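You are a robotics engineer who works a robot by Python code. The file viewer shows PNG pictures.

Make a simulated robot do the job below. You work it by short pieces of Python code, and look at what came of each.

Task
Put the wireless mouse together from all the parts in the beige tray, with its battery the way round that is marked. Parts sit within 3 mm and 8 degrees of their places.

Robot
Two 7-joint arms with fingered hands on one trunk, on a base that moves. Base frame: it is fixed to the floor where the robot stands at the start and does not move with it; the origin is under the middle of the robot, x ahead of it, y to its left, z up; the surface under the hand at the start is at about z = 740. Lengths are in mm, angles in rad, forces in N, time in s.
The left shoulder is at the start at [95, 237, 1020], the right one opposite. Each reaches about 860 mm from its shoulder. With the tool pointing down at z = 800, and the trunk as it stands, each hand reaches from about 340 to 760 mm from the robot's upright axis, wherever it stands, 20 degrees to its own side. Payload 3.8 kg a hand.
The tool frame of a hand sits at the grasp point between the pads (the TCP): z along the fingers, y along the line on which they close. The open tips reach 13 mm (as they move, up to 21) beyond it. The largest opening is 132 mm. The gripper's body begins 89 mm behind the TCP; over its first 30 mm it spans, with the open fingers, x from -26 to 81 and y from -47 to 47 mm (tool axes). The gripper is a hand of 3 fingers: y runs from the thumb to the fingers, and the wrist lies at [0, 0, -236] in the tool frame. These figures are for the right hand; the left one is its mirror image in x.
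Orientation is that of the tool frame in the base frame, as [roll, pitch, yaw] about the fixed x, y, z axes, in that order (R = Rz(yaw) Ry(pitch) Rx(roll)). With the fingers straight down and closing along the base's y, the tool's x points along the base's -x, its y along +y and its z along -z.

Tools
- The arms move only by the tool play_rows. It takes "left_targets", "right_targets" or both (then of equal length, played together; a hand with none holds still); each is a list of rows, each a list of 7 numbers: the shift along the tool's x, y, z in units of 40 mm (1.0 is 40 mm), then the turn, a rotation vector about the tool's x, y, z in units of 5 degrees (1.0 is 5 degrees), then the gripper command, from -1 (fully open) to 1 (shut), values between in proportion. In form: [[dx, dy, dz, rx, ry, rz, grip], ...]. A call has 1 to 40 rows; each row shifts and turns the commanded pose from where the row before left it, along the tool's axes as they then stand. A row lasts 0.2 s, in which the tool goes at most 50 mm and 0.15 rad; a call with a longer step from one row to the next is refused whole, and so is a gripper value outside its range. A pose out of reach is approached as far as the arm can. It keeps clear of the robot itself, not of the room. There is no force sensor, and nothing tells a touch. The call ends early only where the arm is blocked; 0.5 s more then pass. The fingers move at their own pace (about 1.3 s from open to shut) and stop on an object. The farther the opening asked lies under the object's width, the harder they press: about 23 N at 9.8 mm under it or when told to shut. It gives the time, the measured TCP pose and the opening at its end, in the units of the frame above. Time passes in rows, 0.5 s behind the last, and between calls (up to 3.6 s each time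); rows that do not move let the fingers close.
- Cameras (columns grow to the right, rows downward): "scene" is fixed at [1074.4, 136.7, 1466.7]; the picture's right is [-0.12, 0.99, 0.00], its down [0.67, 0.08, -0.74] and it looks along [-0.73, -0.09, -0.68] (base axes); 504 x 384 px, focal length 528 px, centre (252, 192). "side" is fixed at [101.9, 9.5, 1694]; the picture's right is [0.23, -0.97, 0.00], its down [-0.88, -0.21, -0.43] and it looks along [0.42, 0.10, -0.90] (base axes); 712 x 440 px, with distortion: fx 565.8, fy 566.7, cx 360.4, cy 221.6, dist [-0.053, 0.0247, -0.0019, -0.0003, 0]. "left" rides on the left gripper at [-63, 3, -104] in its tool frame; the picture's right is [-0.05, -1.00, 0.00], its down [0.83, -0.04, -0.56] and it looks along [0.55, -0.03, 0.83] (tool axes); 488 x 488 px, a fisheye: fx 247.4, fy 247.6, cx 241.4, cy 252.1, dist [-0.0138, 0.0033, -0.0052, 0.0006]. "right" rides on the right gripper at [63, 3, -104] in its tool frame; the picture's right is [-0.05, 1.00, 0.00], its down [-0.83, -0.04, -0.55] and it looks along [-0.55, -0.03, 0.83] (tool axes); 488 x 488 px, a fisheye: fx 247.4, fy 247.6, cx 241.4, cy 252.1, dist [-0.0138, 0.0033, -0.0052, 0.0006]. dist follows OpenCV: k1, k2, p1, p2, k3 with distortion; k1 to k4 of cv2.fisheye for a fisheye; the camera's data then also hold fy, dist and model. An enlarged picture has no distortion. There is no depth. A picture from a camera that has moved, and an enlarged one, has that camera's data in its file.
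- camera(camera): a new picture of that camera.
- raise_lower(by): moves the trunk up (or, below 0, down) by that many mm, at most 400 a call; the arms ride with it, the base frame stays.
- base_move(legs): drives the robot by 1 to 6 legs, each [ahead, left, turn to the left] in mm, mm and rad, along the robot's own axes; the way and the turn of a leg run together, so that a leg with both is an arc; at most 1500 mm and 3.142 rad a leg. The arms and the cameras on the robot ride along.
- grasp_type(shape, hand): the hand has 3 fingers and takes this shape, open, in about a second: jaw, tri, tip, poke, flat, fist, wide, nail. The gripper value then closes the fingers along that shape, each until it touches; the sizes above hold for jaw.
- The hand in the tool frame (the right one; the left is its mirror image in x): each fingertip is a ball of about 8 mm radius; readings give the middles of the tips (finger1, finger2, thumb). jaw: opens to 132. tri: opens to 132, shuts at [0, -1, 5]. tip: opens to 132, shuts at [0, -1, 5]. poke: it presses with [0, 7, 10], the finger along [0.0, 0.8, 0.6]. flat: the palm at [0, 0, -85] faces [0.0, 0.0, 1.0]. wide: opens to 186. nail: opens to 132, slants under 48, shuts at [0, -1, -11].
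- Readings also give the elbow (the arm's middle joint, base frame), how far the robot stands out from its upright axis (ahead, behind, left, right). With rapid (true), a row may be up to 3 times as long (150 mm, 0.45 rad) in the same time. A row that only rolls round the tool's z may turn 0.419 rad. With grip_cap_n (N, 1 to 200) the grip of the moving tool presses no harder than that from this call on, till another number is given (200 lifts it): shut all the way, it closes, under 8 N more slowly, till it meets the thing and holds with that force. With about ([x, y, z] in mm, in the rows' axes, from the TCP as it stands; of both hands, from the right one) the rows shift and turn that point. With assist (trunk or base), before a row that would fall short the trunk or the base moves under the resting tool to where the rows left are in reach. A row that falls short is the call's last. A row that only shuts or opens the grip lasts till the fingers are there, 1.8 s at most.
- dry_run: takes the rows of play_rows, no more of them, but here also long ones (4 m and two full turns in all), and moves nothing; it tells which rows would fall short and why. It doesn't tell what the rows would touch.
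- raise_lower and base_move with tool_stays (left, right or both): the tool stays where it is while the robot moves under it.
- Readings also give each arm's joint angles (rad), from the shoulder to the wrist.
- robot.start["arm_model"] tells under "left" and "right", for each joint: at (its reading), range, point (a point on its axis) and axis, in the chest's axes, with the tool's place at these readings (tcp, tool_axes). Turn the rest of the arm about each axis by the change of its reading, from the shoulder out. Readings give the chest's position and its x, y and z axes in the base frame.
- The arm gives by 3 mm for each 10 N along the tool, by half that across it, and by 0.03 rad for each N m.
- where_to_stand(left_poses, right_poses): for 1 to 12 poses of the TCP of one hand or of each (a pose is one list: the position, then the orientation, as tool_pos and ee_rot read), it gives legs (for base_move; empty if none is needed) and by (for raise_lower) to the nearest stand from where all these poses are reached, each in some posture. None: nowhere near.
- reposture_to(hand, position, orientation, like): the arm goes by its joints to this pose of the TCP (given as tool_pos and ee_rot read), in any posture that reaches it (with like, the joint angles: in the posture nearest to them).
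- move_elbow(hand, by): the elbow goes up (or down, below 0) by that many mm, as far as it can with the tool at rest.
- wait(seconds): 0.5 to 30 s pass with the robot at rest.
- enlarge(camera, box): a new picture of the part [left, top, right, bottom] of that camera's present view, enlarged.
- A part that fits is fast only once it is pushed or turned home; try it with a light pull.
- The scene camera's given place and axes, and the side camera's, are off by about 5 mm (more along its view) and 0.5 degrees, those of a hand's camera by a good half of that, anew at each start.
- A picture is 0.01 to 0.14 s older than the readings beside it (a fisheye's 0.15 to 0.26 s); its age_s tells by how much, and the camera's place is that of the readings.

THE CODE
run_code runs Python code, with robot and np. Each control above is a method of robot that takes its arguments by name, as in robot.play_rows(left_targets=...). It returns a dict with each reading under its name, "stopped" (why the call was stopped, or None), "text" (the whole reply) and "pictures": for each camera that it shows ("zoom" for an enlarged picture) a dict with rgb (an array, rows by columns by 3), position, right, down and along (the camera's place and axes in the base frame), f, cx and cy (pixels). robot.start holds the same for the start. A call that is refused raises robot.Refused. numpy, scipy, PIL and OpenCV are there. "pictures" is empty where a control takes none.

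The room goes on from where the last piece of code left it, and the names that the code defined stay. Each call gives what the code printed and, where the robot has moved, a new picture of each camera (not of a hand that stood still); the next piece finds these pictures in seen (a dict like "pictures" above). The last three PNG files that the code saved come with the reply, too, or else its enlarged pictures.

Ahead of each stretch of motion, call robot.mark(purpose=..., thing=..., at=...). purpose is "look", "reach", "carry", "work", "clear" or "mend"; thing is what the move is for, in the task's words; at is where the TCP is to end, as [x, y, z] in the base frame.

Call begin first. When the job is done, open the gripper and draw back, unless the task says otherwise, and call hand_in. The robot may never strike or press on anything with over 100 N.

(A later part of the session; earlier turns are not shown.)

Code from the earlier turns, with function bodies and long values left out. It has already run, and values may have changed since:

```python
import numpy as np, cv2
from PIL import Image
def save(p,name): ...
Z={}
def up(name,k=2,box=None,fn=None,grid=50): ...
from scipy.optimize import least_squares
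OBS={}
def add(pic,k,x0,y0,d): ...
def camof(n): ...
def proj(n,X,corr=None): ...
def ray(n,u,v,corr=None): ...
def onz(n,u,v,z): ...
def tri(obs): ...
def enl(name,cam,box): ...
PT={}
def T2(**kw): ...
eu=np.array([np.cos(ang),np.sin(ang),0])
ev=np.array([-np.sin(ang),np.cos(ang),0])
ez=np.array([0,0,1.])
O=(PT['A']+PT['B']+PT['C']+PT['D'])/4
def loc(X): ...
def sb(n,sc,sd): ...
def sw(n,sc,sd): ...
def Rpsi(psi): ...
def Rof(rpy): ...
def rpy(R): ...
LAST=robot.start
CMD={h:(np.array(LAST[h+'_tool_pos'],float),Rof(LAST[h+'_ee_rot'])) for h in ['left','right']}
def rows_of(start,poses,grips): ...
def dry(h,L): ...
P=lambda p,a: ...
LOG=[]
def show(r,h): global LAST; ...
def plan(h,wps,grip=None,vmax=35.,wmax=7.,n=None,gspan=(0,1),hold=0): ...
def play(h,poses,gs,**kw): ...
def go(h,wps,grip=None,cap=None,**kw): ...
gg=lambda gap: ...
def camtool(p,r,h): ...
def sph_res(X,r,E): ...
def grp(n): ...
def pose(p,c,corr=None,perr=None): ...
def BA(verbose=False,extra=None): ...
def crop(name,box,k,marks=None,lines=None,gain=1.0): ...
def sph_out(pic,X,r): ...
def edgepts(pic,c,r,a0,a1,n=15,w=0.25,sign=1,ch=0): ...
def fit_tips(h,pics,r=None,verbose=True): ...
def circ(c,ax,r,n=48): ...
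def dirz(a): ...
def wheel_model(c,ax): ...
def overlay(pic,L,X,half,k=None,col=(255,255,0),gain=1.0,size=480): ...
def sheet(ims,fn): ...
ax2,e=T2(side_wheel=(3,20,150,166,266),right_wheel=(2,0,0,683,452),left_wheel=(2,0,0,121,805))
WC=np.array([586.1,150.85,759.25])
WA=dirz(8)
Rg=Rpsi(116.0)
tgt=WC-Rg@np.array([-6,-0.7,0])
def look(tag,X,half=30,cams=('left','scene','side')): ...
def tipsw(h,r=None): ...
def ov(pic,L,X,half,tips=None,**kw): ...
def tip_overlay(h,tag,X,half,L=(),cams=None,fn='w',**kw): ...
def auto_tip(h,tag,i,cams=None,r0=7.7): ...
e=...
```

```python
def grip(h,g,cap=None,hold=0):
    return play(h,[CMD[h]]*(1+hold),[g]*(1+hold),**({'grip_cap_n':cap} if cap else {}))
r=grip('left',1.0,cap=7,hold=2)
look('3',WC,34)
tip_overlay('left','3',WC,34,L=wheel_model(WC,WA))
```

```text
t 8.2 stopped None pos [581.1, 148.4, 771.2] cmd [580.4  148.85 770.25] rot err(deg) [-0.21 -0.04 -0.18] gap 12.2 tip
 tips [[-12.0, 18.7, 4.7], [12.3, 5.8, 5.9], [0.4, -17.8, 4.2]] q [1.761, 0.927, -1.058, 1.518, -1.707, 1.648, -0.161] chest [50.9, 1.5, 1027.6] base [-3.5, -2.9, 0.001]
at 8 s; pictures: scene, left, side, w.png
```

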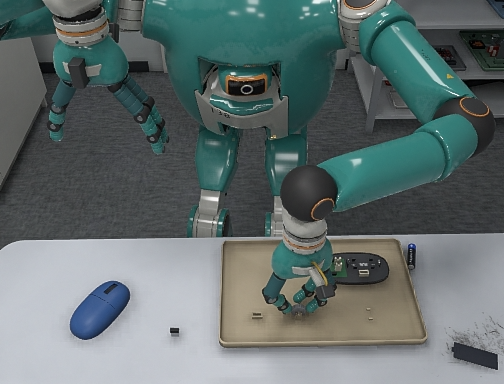

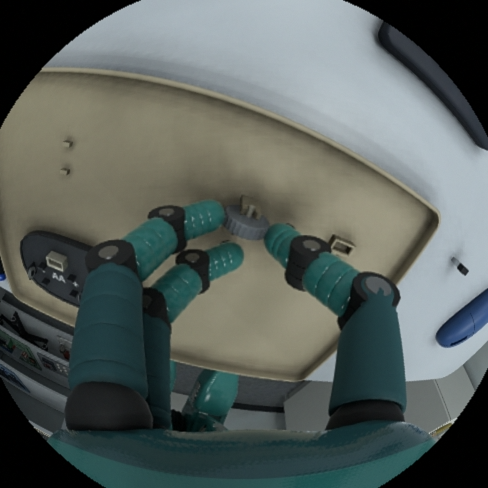

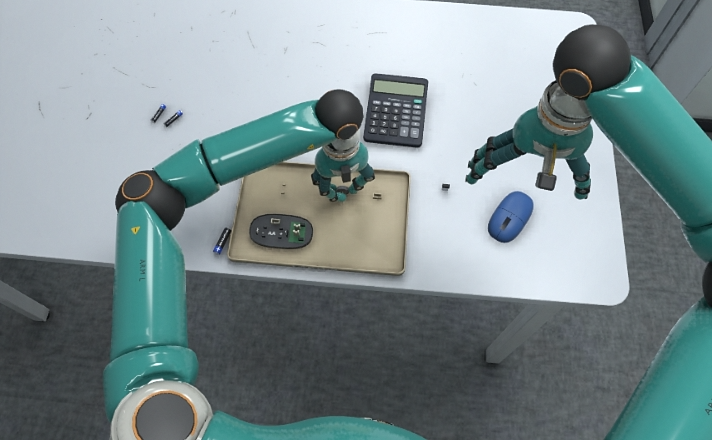

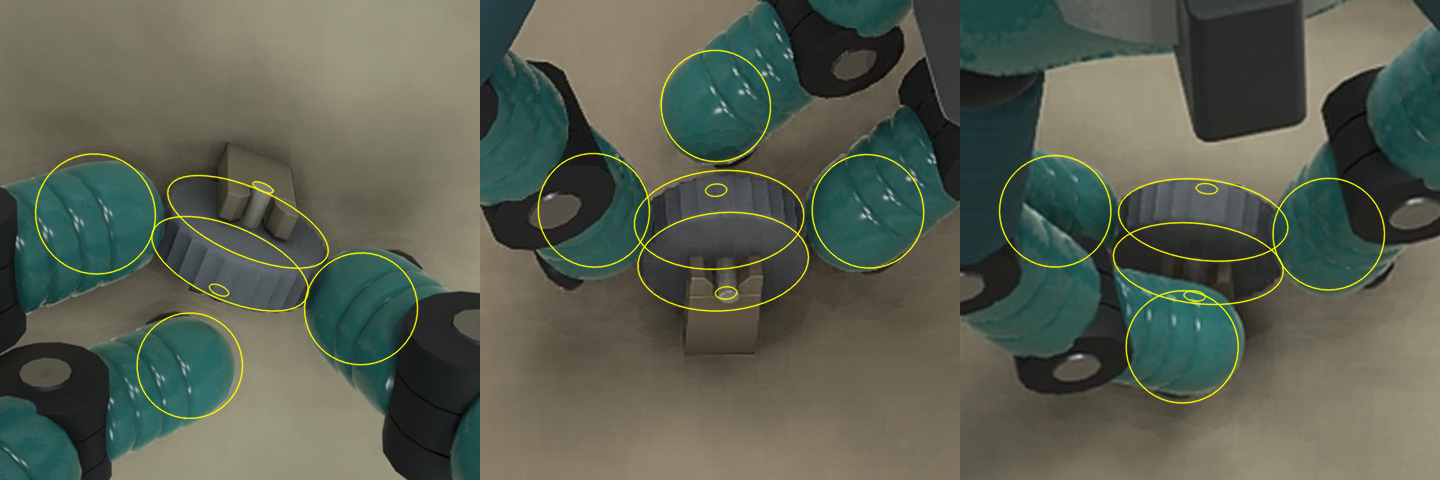

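```python
def base_frame():
    global O,eu,ev
    O=(PT['A']+PT['B']+PT['C']+PT['D'])/4
    a=[np.arctan2(*(PT['A']-PT['D'])[1::-1]),np.arctan2(*(PT['B']-PT['C'])[1::-1]),np.arctan2(*(PT['A']-PT['B'])[1::-1])-np.pi/2,np.arctan2(*(PT['D']-PT['C'])[1::-1])-np.pi/2]
    print('O',O,np.degrees(a))
base_frame()
n1=sb('notch+x',(407,266),(613,199)); n2=sb('notch-x',(390,167),(602,271))
SEAT=(n1+n2)/2+[0,0,1.5]; print(SEAT)
Woff=WC-CMD['left'][0]
robot.mark(purpose='carry',thing='scroll wheel',at=(SEAT-Woff).tolist())
r=go('left',[(CMD['left'][0]+[0,0,22],Rg)],vmax=7,hold=1)
W1=CMD['left'][0]+Woff
look('4',W1,34)
tip_overlay('left','4',W1,34,L=wheel_model(W1,WA))
```

```text
O [486.37 213.01 751.99] [8.3  8.16 8.1  8.13]
notch+x [492.64 214.03 767.04] [-0.12  6.36 15.05] [0.04 0.04]
notch-x [480.6  212.42 766.94] [-0.24 -5.79 14.95] [0.03 0.03]
[486.62 213.23 768.49]
t 9.8 stopped None pos [579.7, 149.2, 792.5] cmd [580.4  148.85 792.25] rot err(deg) [-0.21 -0.04 -0.18] gap 12.9 tip
 tips [[-11.7, 16.9, 5.1], [12.3, 5.4, 4.1], [0.1, -14.9, 5.0]] q [1.794, 0.935, -1.042, 1.522, -1.681, 1.682, -0.155] chest [50.9, 1.5, 1027.6] base [-3.5, -2.9, 0.001]
at 10 s; pictures: scene, left, side, w.png
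```

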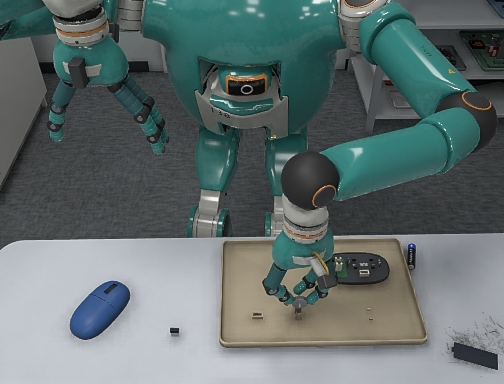

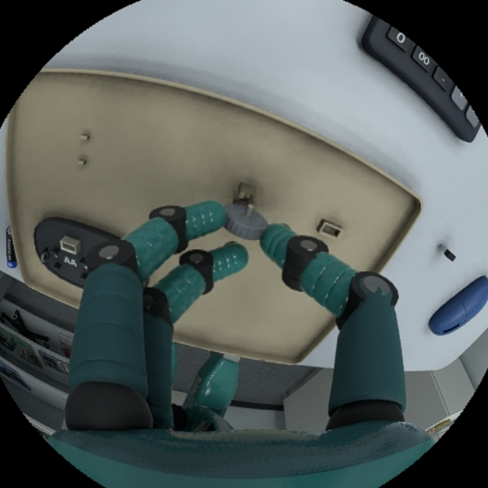

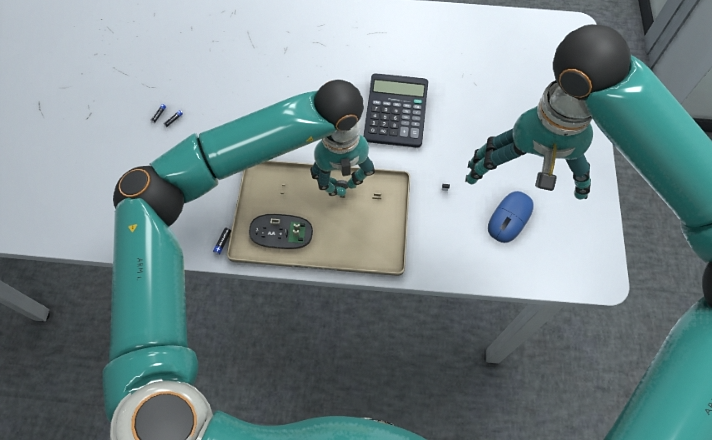

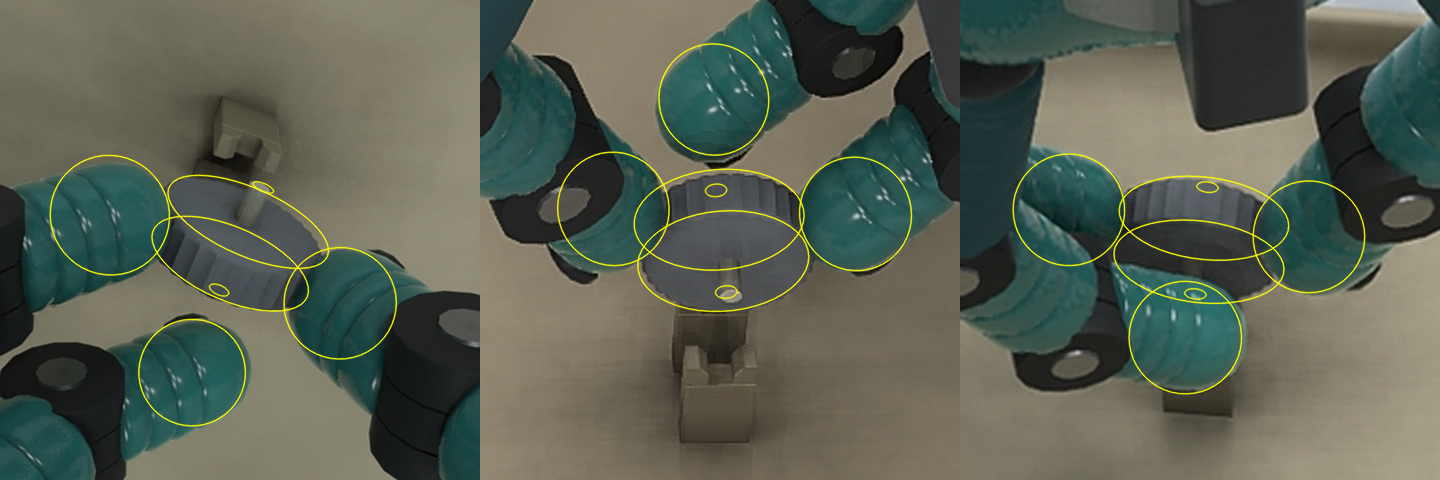

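```python
ang=np.radians(-81.85); eu=dirz(-81.85); ev=dirz(8.15)
hov=SEAT-Woff+[0,0,9]
p0=CMD['left'][0]
r=go('left',[(p0*0.55+hov*0.45+[0,0,18],Rg),(hov+[0,0,17],Rg),(hov,Rg)],vmax=16,hold=3)
W1=CMD['left'][0]+Woff
look('5',W1-[0,0,4],26)
def box3(c,a,b,cc):
    a,b,cc=[np.asarray(x,float) for x in (a,b,cc)]
    P=lambda i,j,k:c+i*a+j*b+k*cc
    return [np.array([P(-1,-1,k),P(1,-1,k),P(1,1,k),P(-1,1,k),P(-1,-1,k)]) for k in(-1,1)]+[np.array([P(i,j,-1),P(i,j,1)]) for i in(-1,1) for j in(-1,1)]
def wheel_model(c,ax): return [circ(c+ax*3,ax,12.2),circ(c-ax*3,ax,12.2),circ(c+ax*9,ax,1.5),circ(c-ax*9,ax,1.5)]
def W(u,v,z): return O+u*eu+v*ev+z*ez
fork=[np.array([W(u-.15,v+.25,z) for u,z in[(-5,0),(-5,19.3),(-3,19.3),(-1.8,17),(-1.8,15),(1.8,15),(1.8,17),(3,19.3),(5,19.3),(5,0),(-5,0)]]) for v in(8.2,-8.2)]
sheet([overlay(c+'_5',wheel_model(W1,WA)+fork,W1-[0,0,4],22) for c in['left','scene','side']],'w')
up('left_5',2)
```

```text
t 12.9 stopped None pos [481.6, 211.8, 788.5] cmd [480.92 211.22 788.49] rot err(deg) [-0.21 -0.04 -0.18] gap 12.9 tip
 tips [[-11.7, 16.9, 5.1], [12.3, 5.4, 4.1], [0.1, -14.9, 5.0]] q [1.62, 1.251, -0.956, 2.0, -1.609, 1.642, -0.005] chest [50.9, 1.5, 1027.6] base [-3.5, -2.9, 0.001]
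at 13 s; pictures: scene, left, side, w.png, left_5_up.png
```

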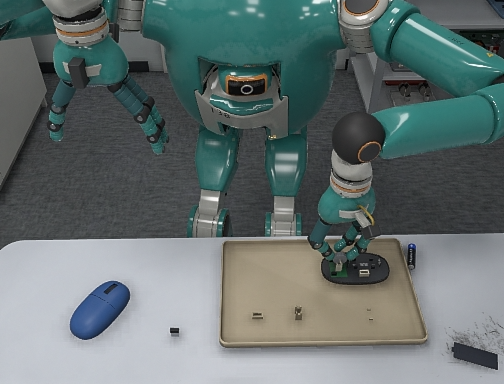

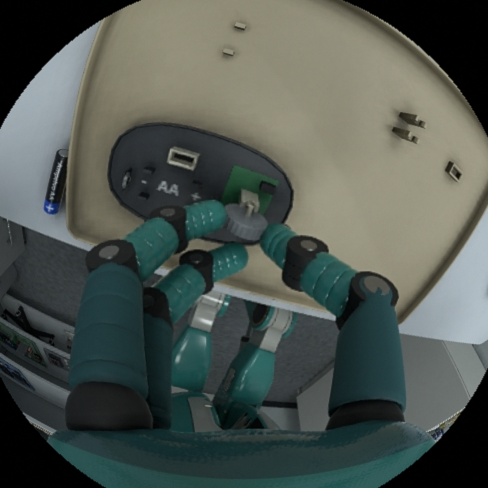

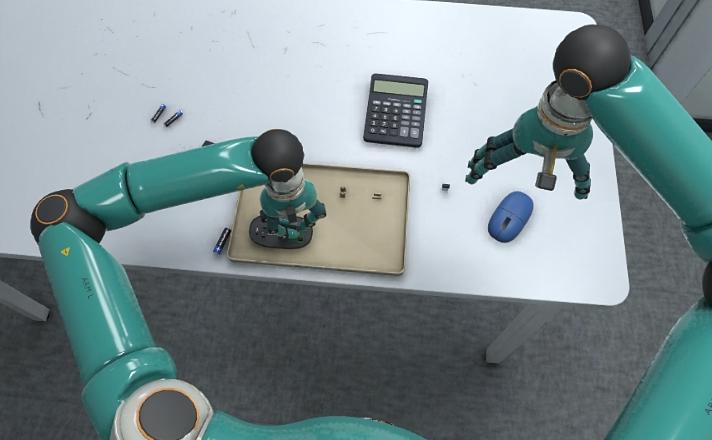

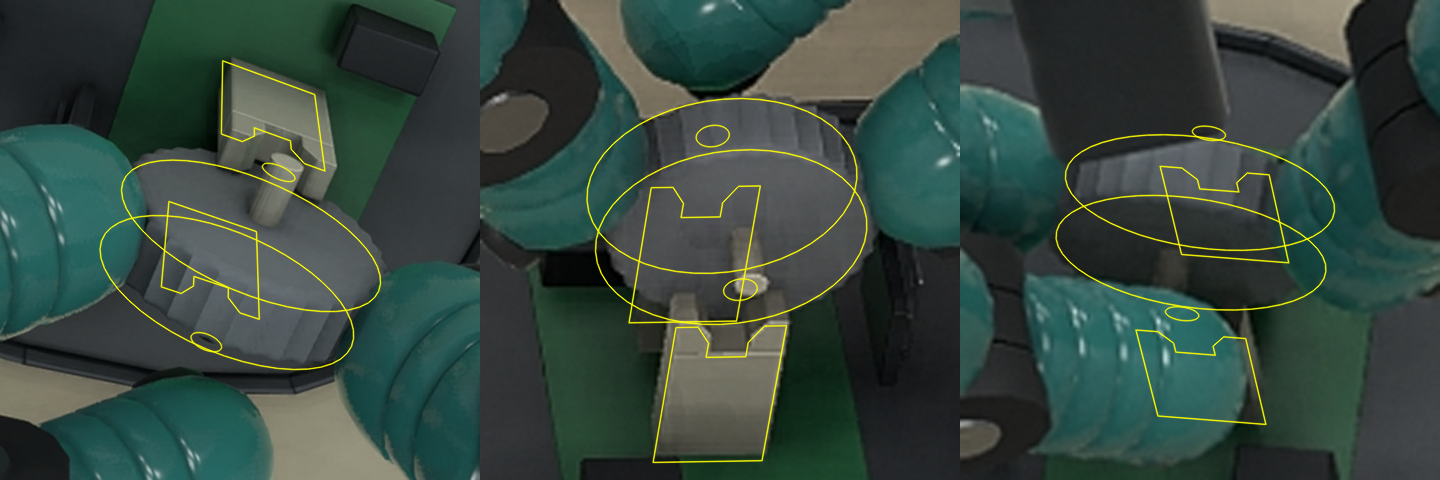

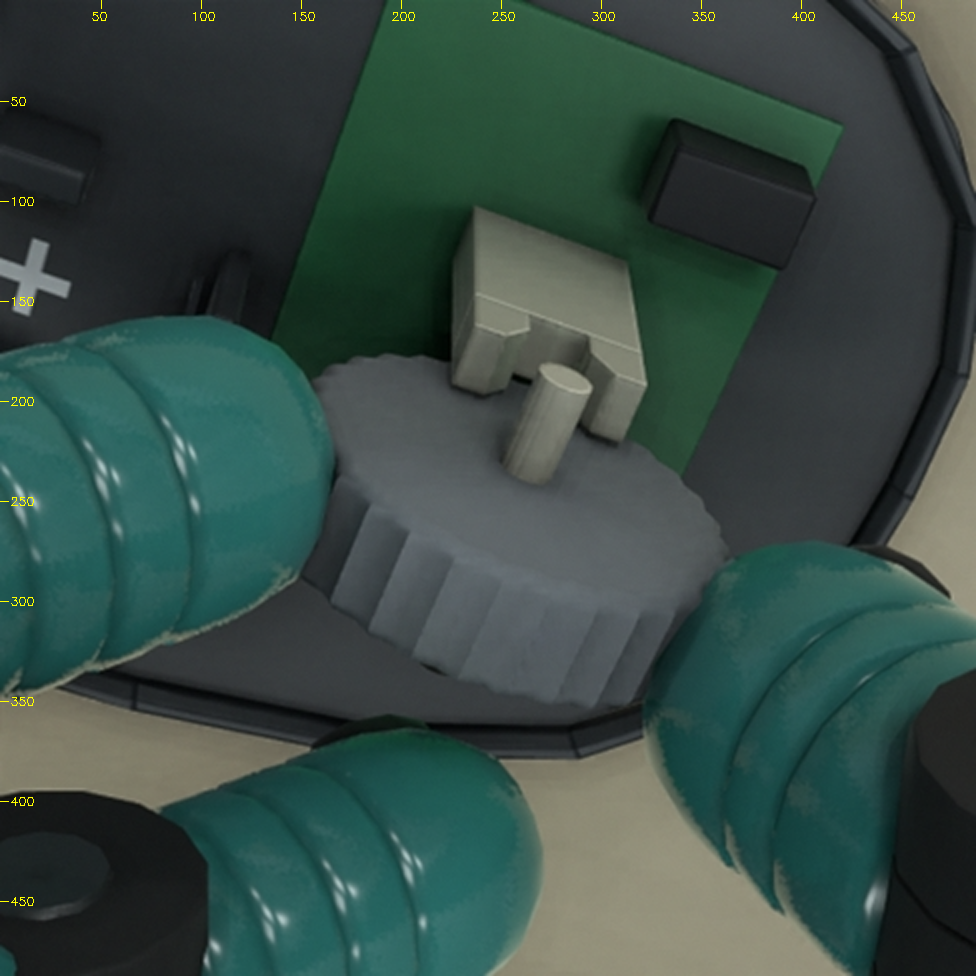

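```python
enl('left_5b','left',[112,135,212,215]); up('left_5b',2)
Image.fromarray(crop('scene_5',[130,90,370,300],4)).save('s5.png')
enl('left_5c','left',[110,160,160,205]); Image.fromarray(crop('left_5c',[0,0,488,488],2,gain=1.5)).save('c5.png')
```

```text
left_5b 3.81 times; (488, 488, 3)
left_5c 7.08 times; (488, 488, 3)
at 13 s; pictures: left_5b_up.png, s5.png, c5.png
```

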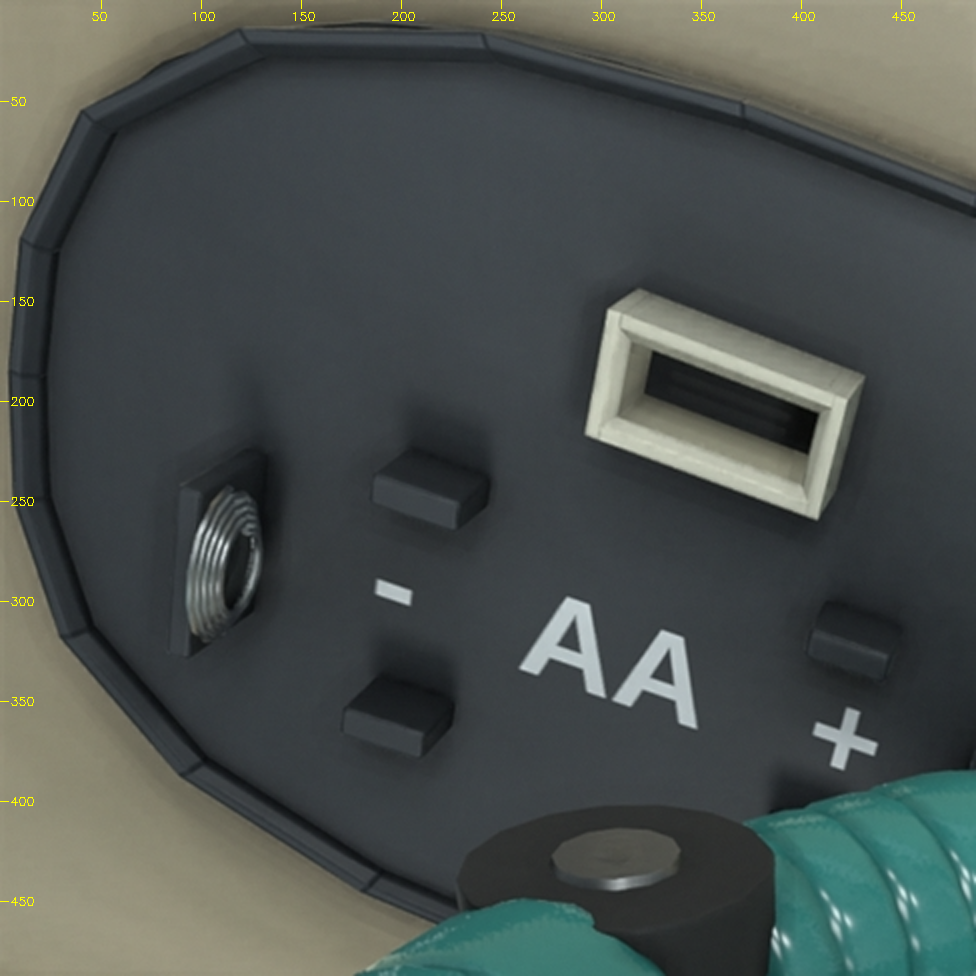

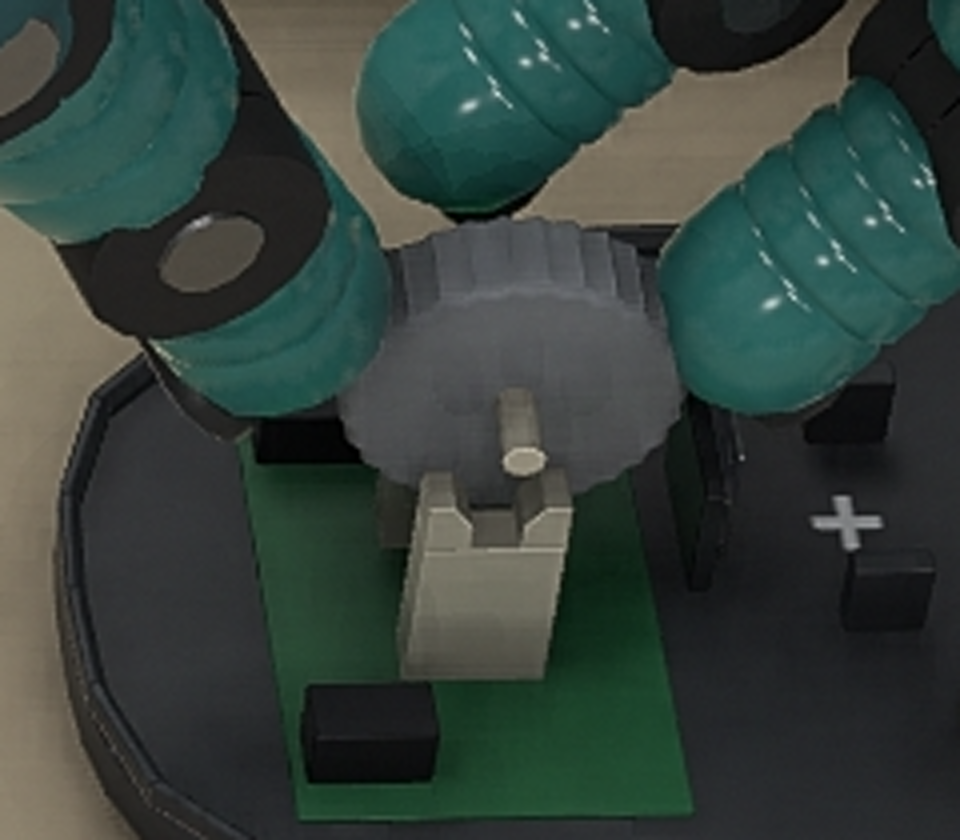

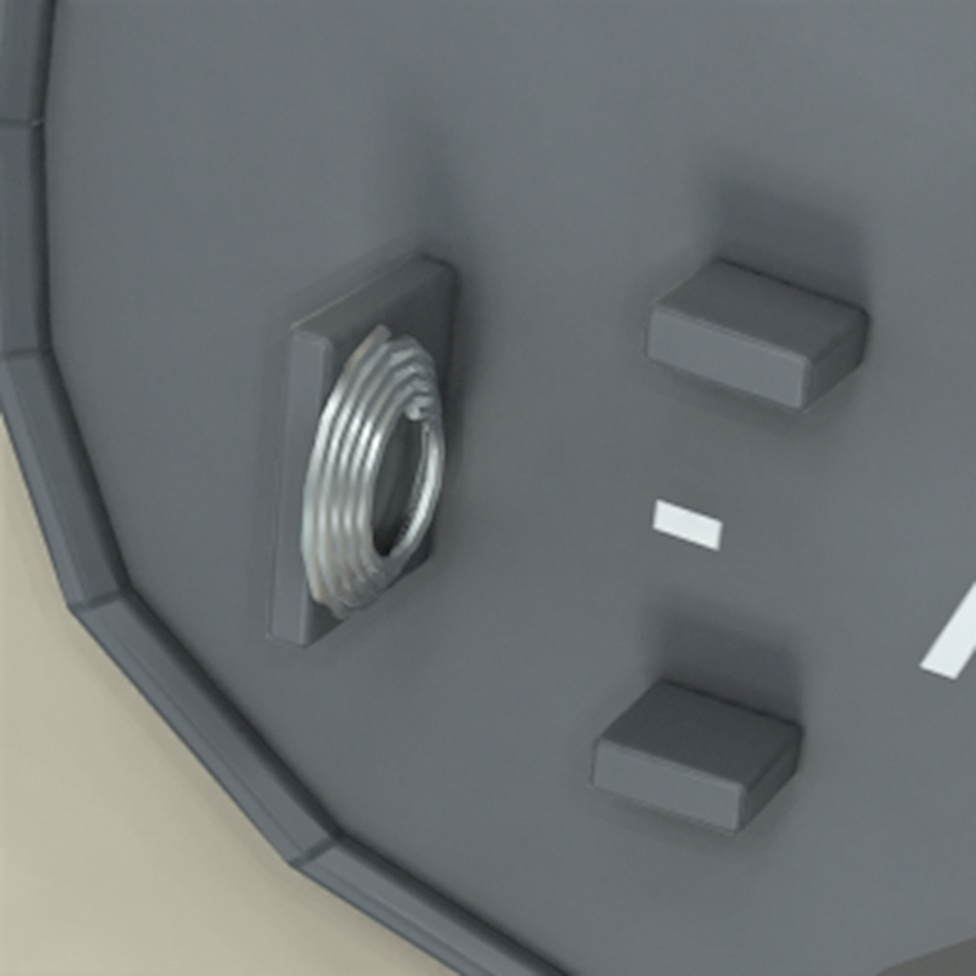

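```python
add('left_5',2,0,0,dict(B=(843,127),fb1=(474,206),fb2=(628,261),ft1=(473,325),ft2=(646,383),fn1=(529,315),fn2=(587,334)))
add('scene_5',4,130,90,dict(fb1=(546,679),fb2=(405,680),ft1=(571,507),ft2=(419,510),fn1=(524,547),fn2=(471,547)))
add('left_5b',2,0,0,dict(s1=(608,309),s2=(847,401),s3=(819,521),s4=(585,433),plus=(845,739),minus=(393,592)))
PSIG=np.array([.4,.4,.4,.1,.1,.1])
BA(); base_frame()
for n in ['fb1','fb2','ft1','ft2','fn1','fn2','s1','s2','s3','s4','plus','minus']: print(n,loc(PT[n]))
a1,e=T2(left_5=(2,0,0,565,379),scene_5=(4,130,90,524,459)); print('axle end',loc(a1),e)
a0,e=T2(left_5=(2,0,0,527,468),scene_5=(4,130,90,516,402)); print('axle root',loc(a0),e)
n1=sb('notch+x',(407,266),(613,199)); n2=sb('notch-x',(390,167),(602,271))
print('pred',loc(W1))
Wm=a1-9*ev
sheet([overlay(c+'_5',wheel_model(Wm,ev),Wm,17) for c in['left','scene','side']],'w')
```

```text
scene [ 0.94  3.92 -3.45 -0.18 -0.09 -0.17] [2.14 2.75 2.47 0.16 0.13 0.13]
side [-0.26  0.74 -6.12 -0.06  0.18  0.15] [2.88 2.88 3.09 0.17 0.16 0.13]
left [-2.81 -0.7   1.09  0.21 -0.29 -0.11] [1.39 1.71 2.54 0.17 0.16 0.13]
right [ 1.66  1.39 -4.23  0.   -0.06 -0.07] [1.54 1.85 2.51 0.17 0.15 0.15]
left [ 504.6  344.8 1051.5] [ 0.13 -0.13 -0.13  0.01 -0.02 -0.04]
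left [538.3 241.5 893. ] [-0.18  0.04  0.42 -0.02 -0.02  0.02]
left [649.6 163.3 915.3] [-0.01  0.07 -0.26  0.04  0.   -0.  ]
right [ 456.3 -127.1 1129.1] [ 0.04  0.03 -0.01  0.   -0.01 -0.01]
ft2 [496.49 211.24 772.13] [1.48 1.35 2.91] {'left_5': 0.5, 'scene_5': 1.8}
O [488.02 215.14 753.42] [8.29 8.29 8.26 8.09]
fb1 [-5.19  8.21  1.08]
fb2 [4.76 8.38 1.35]
ft1 [-5.15  8.04 19.68]
ft2 [ 5.07  7.82 18.71]
fn1 [-1.99  8.33 16.02]
fn2 [ 1.49  8.31 15.78]
s1 [-49.91  19.68   7.79]
s2 [-34.26  19.66   7.91]
s3 [-34.17  11.52   7.74]
s4 [-49.93  11.62   7.69]
plus [-29.05  -6.06  -0.11]
minus [-62.67  -6.67   0.08]
axle end [-0.78  9.71 27.01] [0.01 0.01]
axle root [-0.88  4.55 27.1 ] [0.11 0.11]
notch+x [494.26 216.11 768.48] [-0.07  6.31 15.06] [0.06 0.06]
notch-x [482.23 214.5  768.37] [-0.18 -5.82 14.95] [0.05 0.05]
pred [ 1.7  -1.66 24.07]
at 13 s; pictures: w.png
```

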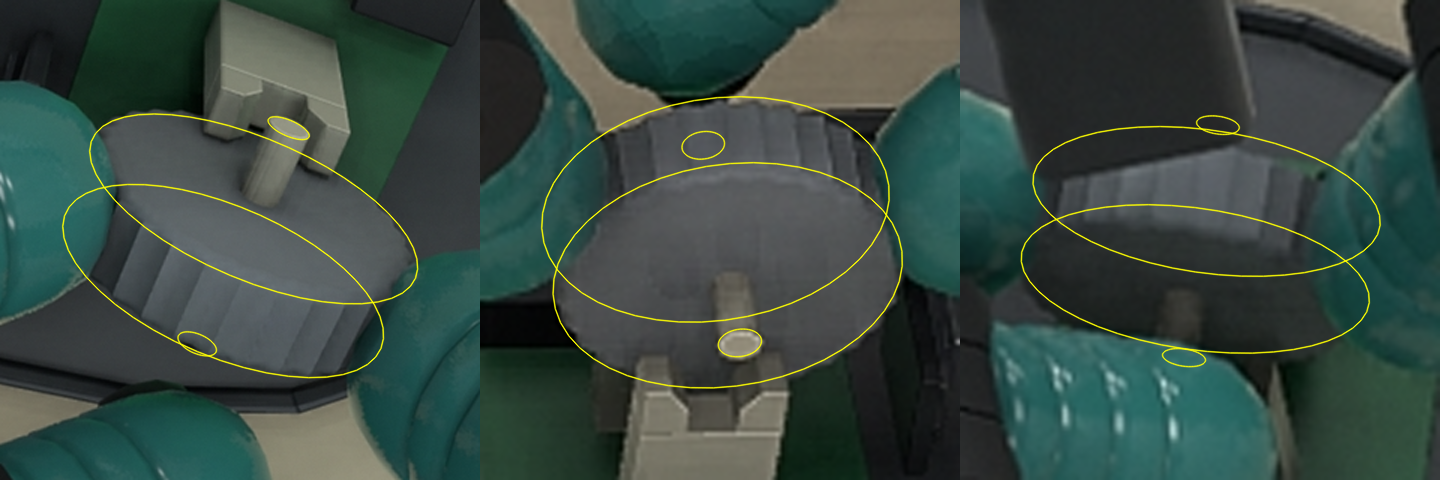

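```python
ANCH={}
def anchor(h,tag,i,cams,r=None,cmd=None):
    r=r or LAST; pc,Rc=cmd or CMD[h]; t=pc+Rc@np.array(r[h+'_fingertips'][i]); r0=7.6 if i<2 else 8.0
    dl=Rc@(np.array([0,-.75,.66]) if i<2 else np.array([0,.45,.89])); n='tip%s_%d'%(tag,i); OBS[n]={}
    for c in cams:
        pic=c+'_'+tag; X=t.copy()
        for it in range(2):
            cc=proj(pic,X); o,M=pose(Z[pic],c); rr=r0*Z[pic]['f']/((X-o)@M[:,2]); dd=proj(pic,X+dl)-cc; a=np.degrees(np.arctan2(dd[1],dd[0]))
            E={pic:edgepts(pic,cc,rr,a-65,a+65,n=14,w=.35 if it==0 else .2)}
            s=least_squares(lambda x:sph_res(X+M[:,:2]@x,r0,E),[0,0],loss='cauchy',f_scale=.15); X=X+M[:,:2]@s.x
        OBS[n][pic]=tuple(proj(pic,X)); print(n,pic,X-t,np.median(abs(s.fun)).round(2))
    ANCH[n]=t
l2=[l for l in LOG if l[1]['t']==6.5][0]
for i in range(3): anchor('left','2',i,['scene','side'],l2[1],(l2[2],l2[3]))
anchor('left','5',1,['scene','side']); anchor('left','5',2,['scene','side'])
def extra(P,corr): return np.concatenate([(P[n]-ANCH[n])/0.7 for n in ANCH])
BA(extra=extra); base_frame()
for n in ANCH: print(n,PT[n]-ANCH[n])
n1=sb('notch+x',(407,266),(613,199)); n2=sb('notch-x',(390,167),(602,271))
Image.fromarray(crop('side_5',[290,150,430,290],6,gain=1.6)).save('s5.png')
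```

```text
tip2_0 scene_2 [ 0.23  1.59 -0.45] 0.04
tip2_0 side_2 [1.48 1.64 0.85] 0.06
tip2_1 scene_2 [ 0.46  1.49 -0.69] 0.04
tip2_1 side_2 [1.76 1.75 1.  ] 0.06
tip2_2 scene_2 [ 0.07  1.99 -0.34] 0.09
tip2_2 side_2 [0.36 1.81 0.35] 0.08
tip5_1 scene_5 [ 0.6   2.08 -0.91] 0.05
tip5_1 side_5 [0.01 0.09 0.01] 0.69
tip5_2 scene_5 [-0.09  1.68 -0.12] 0.23
tip5_2 side_5 [1.99 1.48 1.07] 0.12
scene [-0.04  2.92 -3.28 -0.22 -0.13 -0.2 ] [1.85 2.26 1.88 0.15 0.12 0.12]
side [-3.2   0.41 -7.01 -0.16  0.41  0.13] [2.77 2.77 2.21 0.15 0.15 0.12]
left [-1.76  0.14  2.32  0.22 -0.27 -0.13] [0.64 0.6  0.65 0.15 0.15 0.13]
right [ 0.13  1.18 -4.7   0.07 -0.1  -0.11] [1.16 1.27 1.16 0.16 0.15 0.14]
left [ 504.6  344.8 1051.5] [ 0.28 -0.21 -0.13  0.01 -0.01 -0.03]
left [538.3 241.5 893. ] [-0.44  0.22  0.54 -0.04 -0.05  0.01]
left [649.6 163.3 915.3] [ 0.08 -0.01 -0.34  0.06  0.02 -0.01]
right [ 456.3 -127.1 1129.1] [ 0.    0.03 -0.01  0.01 -0.02 -0.02]
ft2 [495.38 209.74 771.45] [0.45 0.38 0.73] {'left_5': 0.5, 'scene_5': 1.8}
tip5_1 [466.86 210.56 782.65] [0.41 0.45 0.49] {'scene_5': 2.4, 'side_5': 2.7}
O [486.9  213.68 752.74] [8.29 8.28 8.29 8.1 ]
tip2_0 [0.28 0.07 0.34]
tip2_1 [0.66 0.07 0.31]
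tip2_2 [-0.52  0.4  -0.51]
tip5_1 [-0.64 -0.13 -1.74]
tip5_2 [0.51 0.   1.15]
notch+x [493.15 214.67 767.83] [-0.1   6.32 15.09] [0.13 0.13]
notch-x [481.12 213.06 767.73] [-0.21 -5.82 14.99] [0.14 0.14]
at 13 s; pictures: s5.png
```

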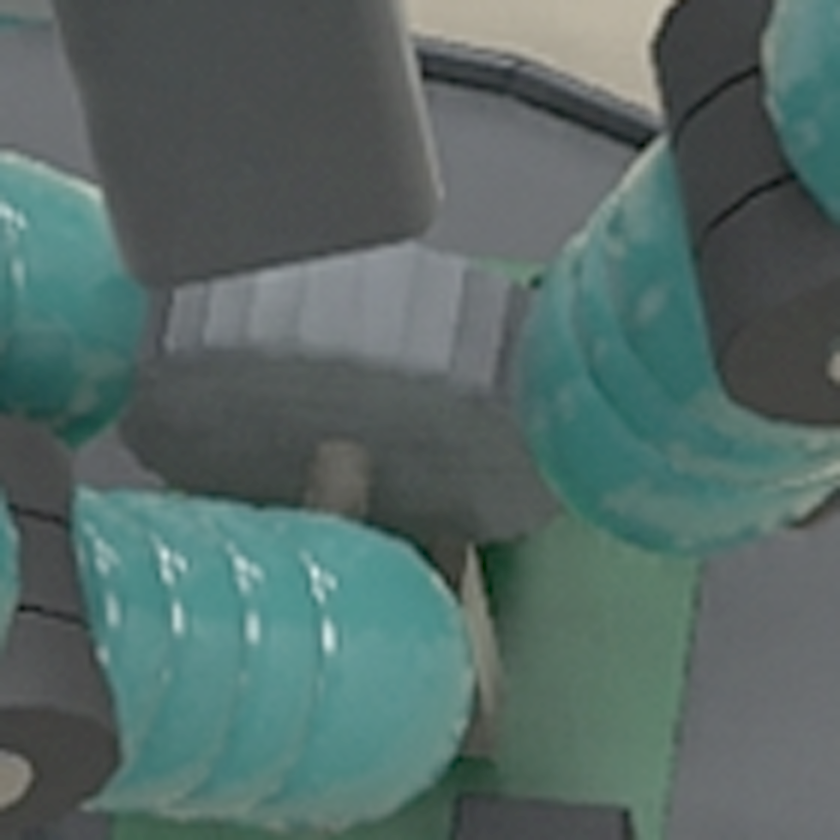

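```python
ANCH.pop('tip5_1'); OBS.pop('tip5_1')
BA(extra=extra); base_frame()
n1=sb('notch+x',(407,266),(613,199)); n2=sb('notch-x',(390,167),(602,271))
def fit_wheel(obs,c0):
    def f(x):
        ax=ev+x[3]*eu+x[4]*ez; ax/=np.linalg.norm(ax)
        return np.concatenate([(proj(p,x[:3]+s*ax)-uv)*(1 if p[0]=='s' else .4) for p,s,uv in obs]+[x[3:]*5])
    s=least_squares(f,list(c0)+[0,0]); ax=ev+s.x[3]*eu+s.x[4]*ez
    print('wheel',loc(s.x[:3]),'yaw,tilt',np.degrees(s.x[3:]),'res',s.fun); return s.x[:3],ax/np.linalg.norm(ax)
q=lambda k,x0,y0,u,v: np.array([u/k+x0,v/k+y0])
Wm,Wax=fit_wheel([('left_5',9,q(2,0,0,565,379)),('left_5',3,q(2,0,0,527,468)),('scene_5',9,q(4,130,90,524,459)),('scene_5',3,q(4,130,90,516,402)),('side_5',-3,q(6,290,150,343,452))],W1)
print('pred',loc(W1))
sheet([overlay(c+'_5',wheel_model(Wm,Wax),Wm,17,gain=1.4) for c in['left','scene','side']],'w')
```

```text
scene [ 0.89  3.14 -2.85 -0.21 -0.18 -0.13] [1.86 2.27 1.9  0.15 0.12 0.12]
side [-0.72  1.8  -7.1  -0.1   0.28  0.08] [2.66 2.81 2.27 0.15 0.14 0.12]
left [-2.03  0.07  2.78  0.22 -0.21 -0.09] [0.65 0.61 0.66 0.15 0.15 0.13]
right [ 0.44  0.64 -4.73  0.02 -0.12 -0.14] [1.17 1.27 1.18 0.16 0.15 0.14]
left [ 504.6  344.8 1051.5] [ 0.19 -0.2  -0.12  0.02 -0.02 -0.03]
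left [538.3 241.5 893. ] [-0.41  0.18  0.57 -0.04 -0.05  0.01]
left [649.6 163.3 915.3] [ 0.13  0.02 -0.38  0.06  0.03  0.  ]
right [ 456.3 -127.1 1129.1] [ 0.01  0.02 -0.01  0.   -0.02 -0.02]
ft2 [495.19 209.73 771.01] [0.48 0.41 0.72] {'left_5': 0.5, 'scene_5': 1.8}
O [486.7  213.62 752.25] [8.32 8.31 8.31 8.12]
notch+x [492.94 214.61 767.33] [-0.1   6.32 15.09] [0.07 0.07]
notch-x [480.91 213.   767.22] [-0.21 -5.83 14.98] [0.06 0.06]
wheel [-1.35  0.67 25.28] yaw,tilt [4.14 9.34] res [ 0.01  0.29 -2.35  0.13 -0.66  0.21 -0.54  0.3   1.12 -1.1   0.36  0.82]
pred [ 0.38 -0.14 25.24]
at 13 s; pictures: w.png
```

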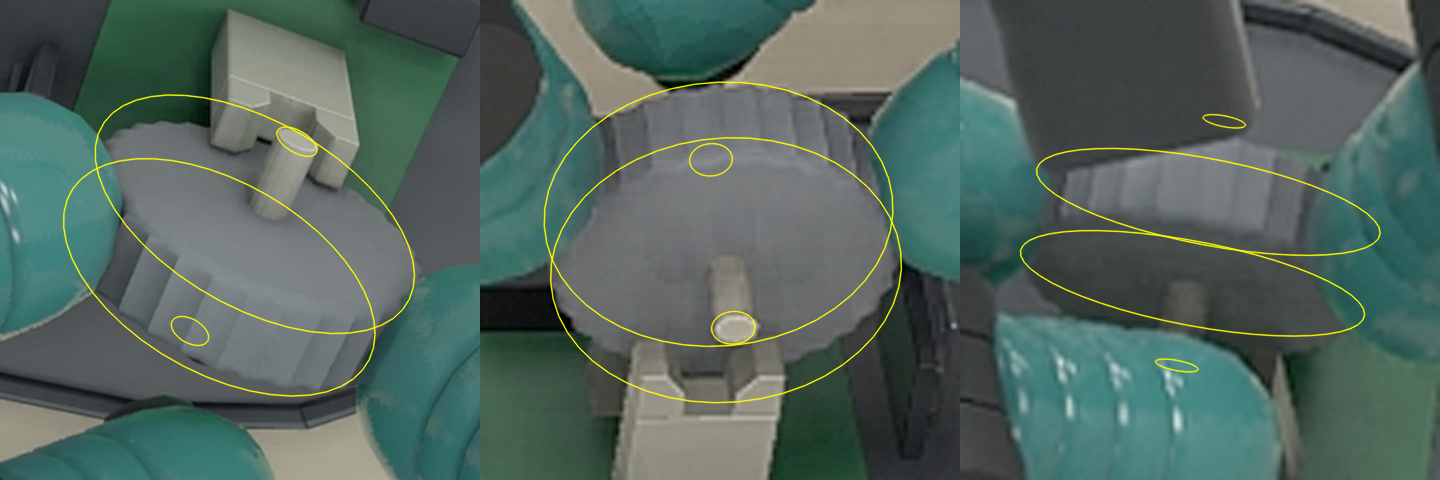

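```python
obs=[('left_5',0,q(2,0,0,565,379)),('left_5',1,q(2,0,0,527,468)),('scene_5',0,q(4,130,90,524,459)),('scene_5',1,q(4,130,90,516,402)),('side_5',2,q(6,290,150,343,452))]
def f(x):
    ax=ev+x[3]*eu; ax/=np.linalg.norm(ax); L=[x[4],3.2,-3.2]
    return np.concatenate([(proj(p,x[:3]+L[s]*ax)-uv)*(1 if p[0]=='s' else .4) for p,s,uv in obs])
s=least_squares(f,list(W1)+[0,9]); print(loc(s.x[:3]),np.degrees(s.x[3]),s.x[4],s.fun)
Wm=s.x[:3]; Wax=ev+s.x[3]*eu
def wheel_model(c,ax): return [circ(c+ax*3.2,ax,12),circ(c-ax*3.2,ax,12),circ(c+ax*8.6,ax,1.5),circ(c-ax*8.6,ax,1.5)]
sheet([overlay(c+'_5',wheel_model(Wm,Wax),Wm,17,gain=1.4) for c in['left','scene','side']],'w')
```

```text
[-1.28  0.48 25.98] 3.7240837984514052 8.703754272612485 [-0.63  0.36 -2.04  0.39 -1.12  0.92 -0.65 -0.05  0.79 -1.44]
at 13 s; pictures: w.png
```

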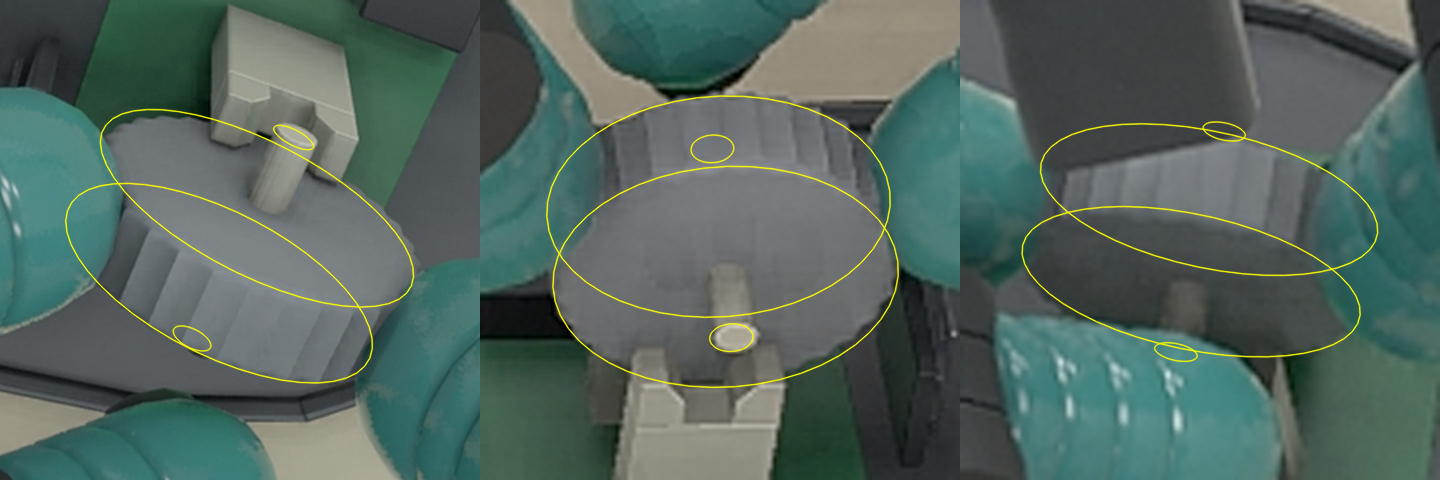

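```python
p0=CMD['left'][0].copy(); d=0.95*eu-0.15*ev
r=go('left',[(p0+d+[0,0,-2.5],Rg),(p0+d+[0,0,-9.6],Rg)],vmax=2.5,hold=3)
Ws=W(-.15,.25,16.5)
look('6',Ws,24)
sheet([overlay(c+'_6',[],Ws,20,gain=1.4) for c in['left','scene','side']],'w')
sheet([overlay(c+'_6',wheel_model(Ws,ev),Ws,20,gain=1.4) for c in['left','scene','side']],'w2')
```

```text
t 14.8 stopped None pos [480.8, 210.2, 778.8] cmd [480.91 210.26 778.89] rot err(deg) [-0.21 -0.04 -0.18] gap 12.8 tip
 tips [[-11.7, 16.9, 5.1], [12.3, 5.4, 4.1], [0.1, -14.9, 5.0]] q [1.602, 1.244, -0.965, 1.998, -1.63, 1.627, -0.005] chest [50.9, 1.5, 1027.6] base [-3.5, -2.9, 0.001]
at 15 s; pictures: scene, left, side, w.png, w2.png
```

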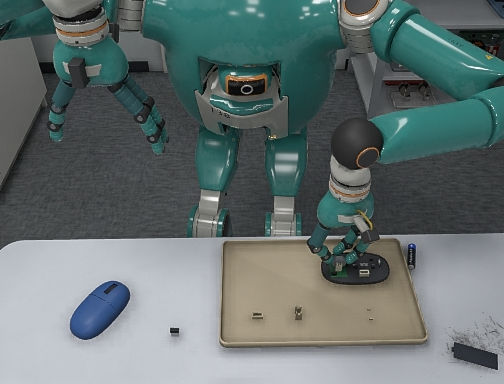

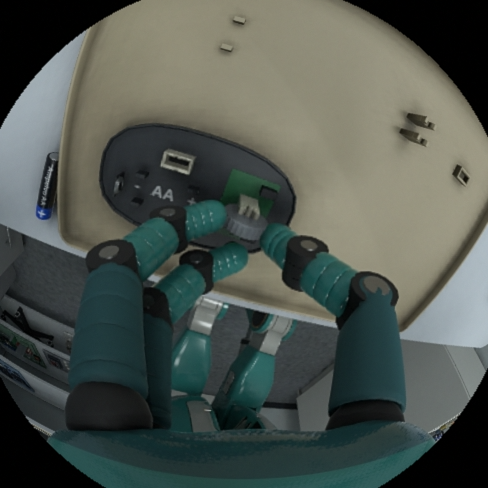

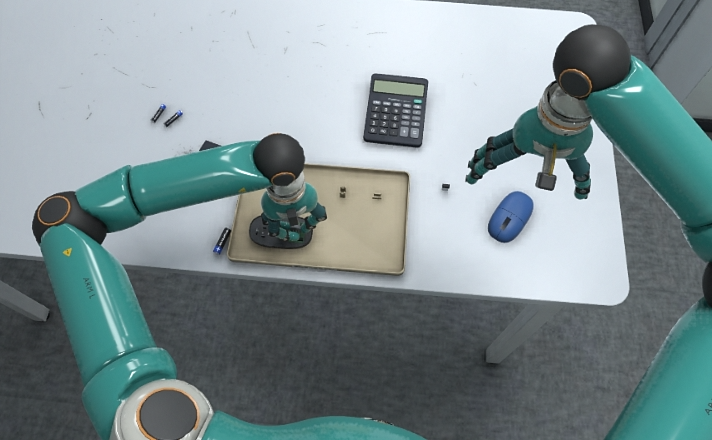

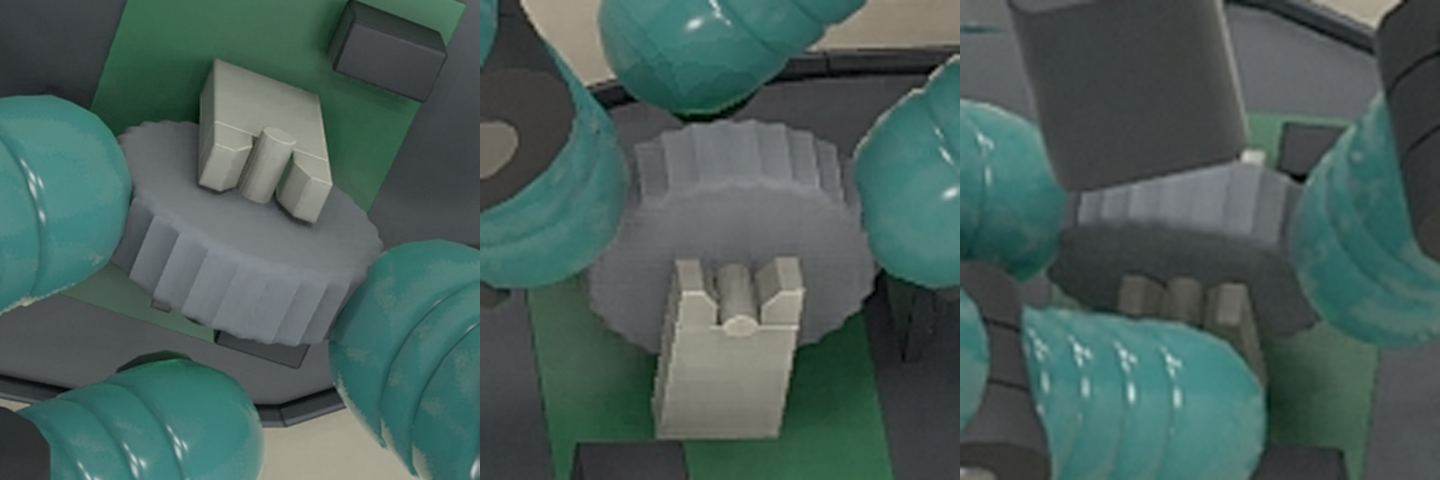

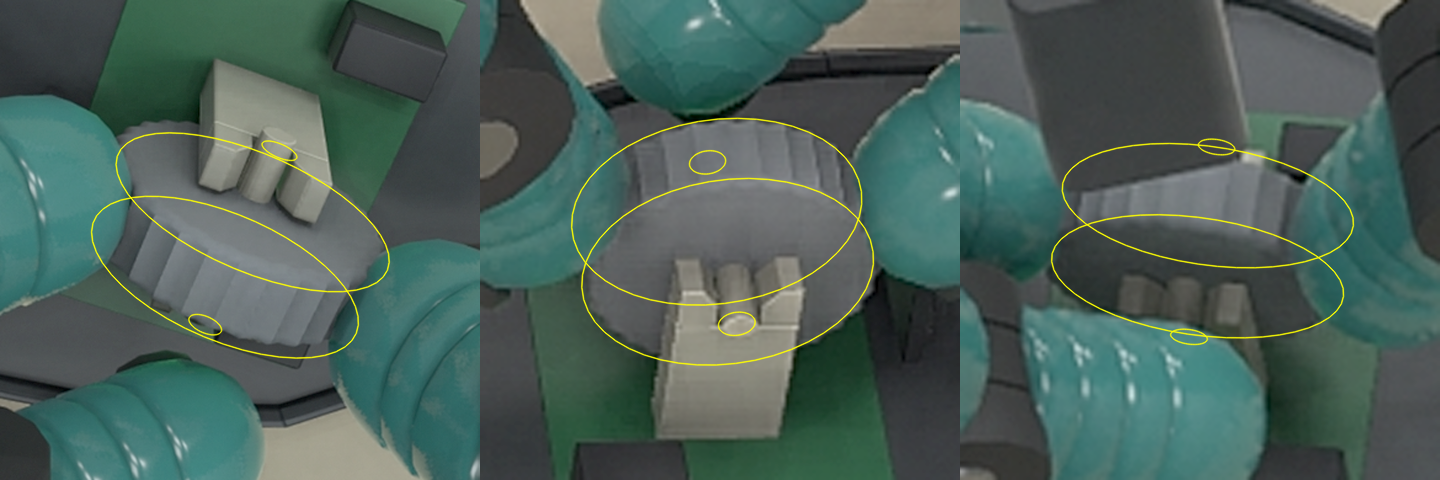

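```python
pS=CMD['left'][0].copy()
robot.mark(purpose='work',thing='scroll wheel',at=(pS-[0,0,2.2]).tolist())
r=go('left',[(pS-[0,0,2.2],Rg)],n=3,hold=2)
look('7',Ws,24)
sheet([overlay(c+'_7',[],Ws,20,gain=1.4) for c in['left','scene','side']],'w')
```

```text
t 16.3 stopped None pos [480.1, 210.4, 777.3] cmd [480.91 210.26 776.69] rot err(deg) [-0.21 -0.04 -0.18] gap 11.9 tip
 tips [[-11.7, 16.9, 5.1], [12.2, 3.9, 2.9], [0.3, -15.4, 4.1]] q [1.6, 1.243, -0.967, 1.998, -1.632, 1.625, -0.005] chest [50.7, 1.4, 1027.6] base [-3.5, -2.9, 0.001]
at 16 s; pictures: scene, side, w.png
```

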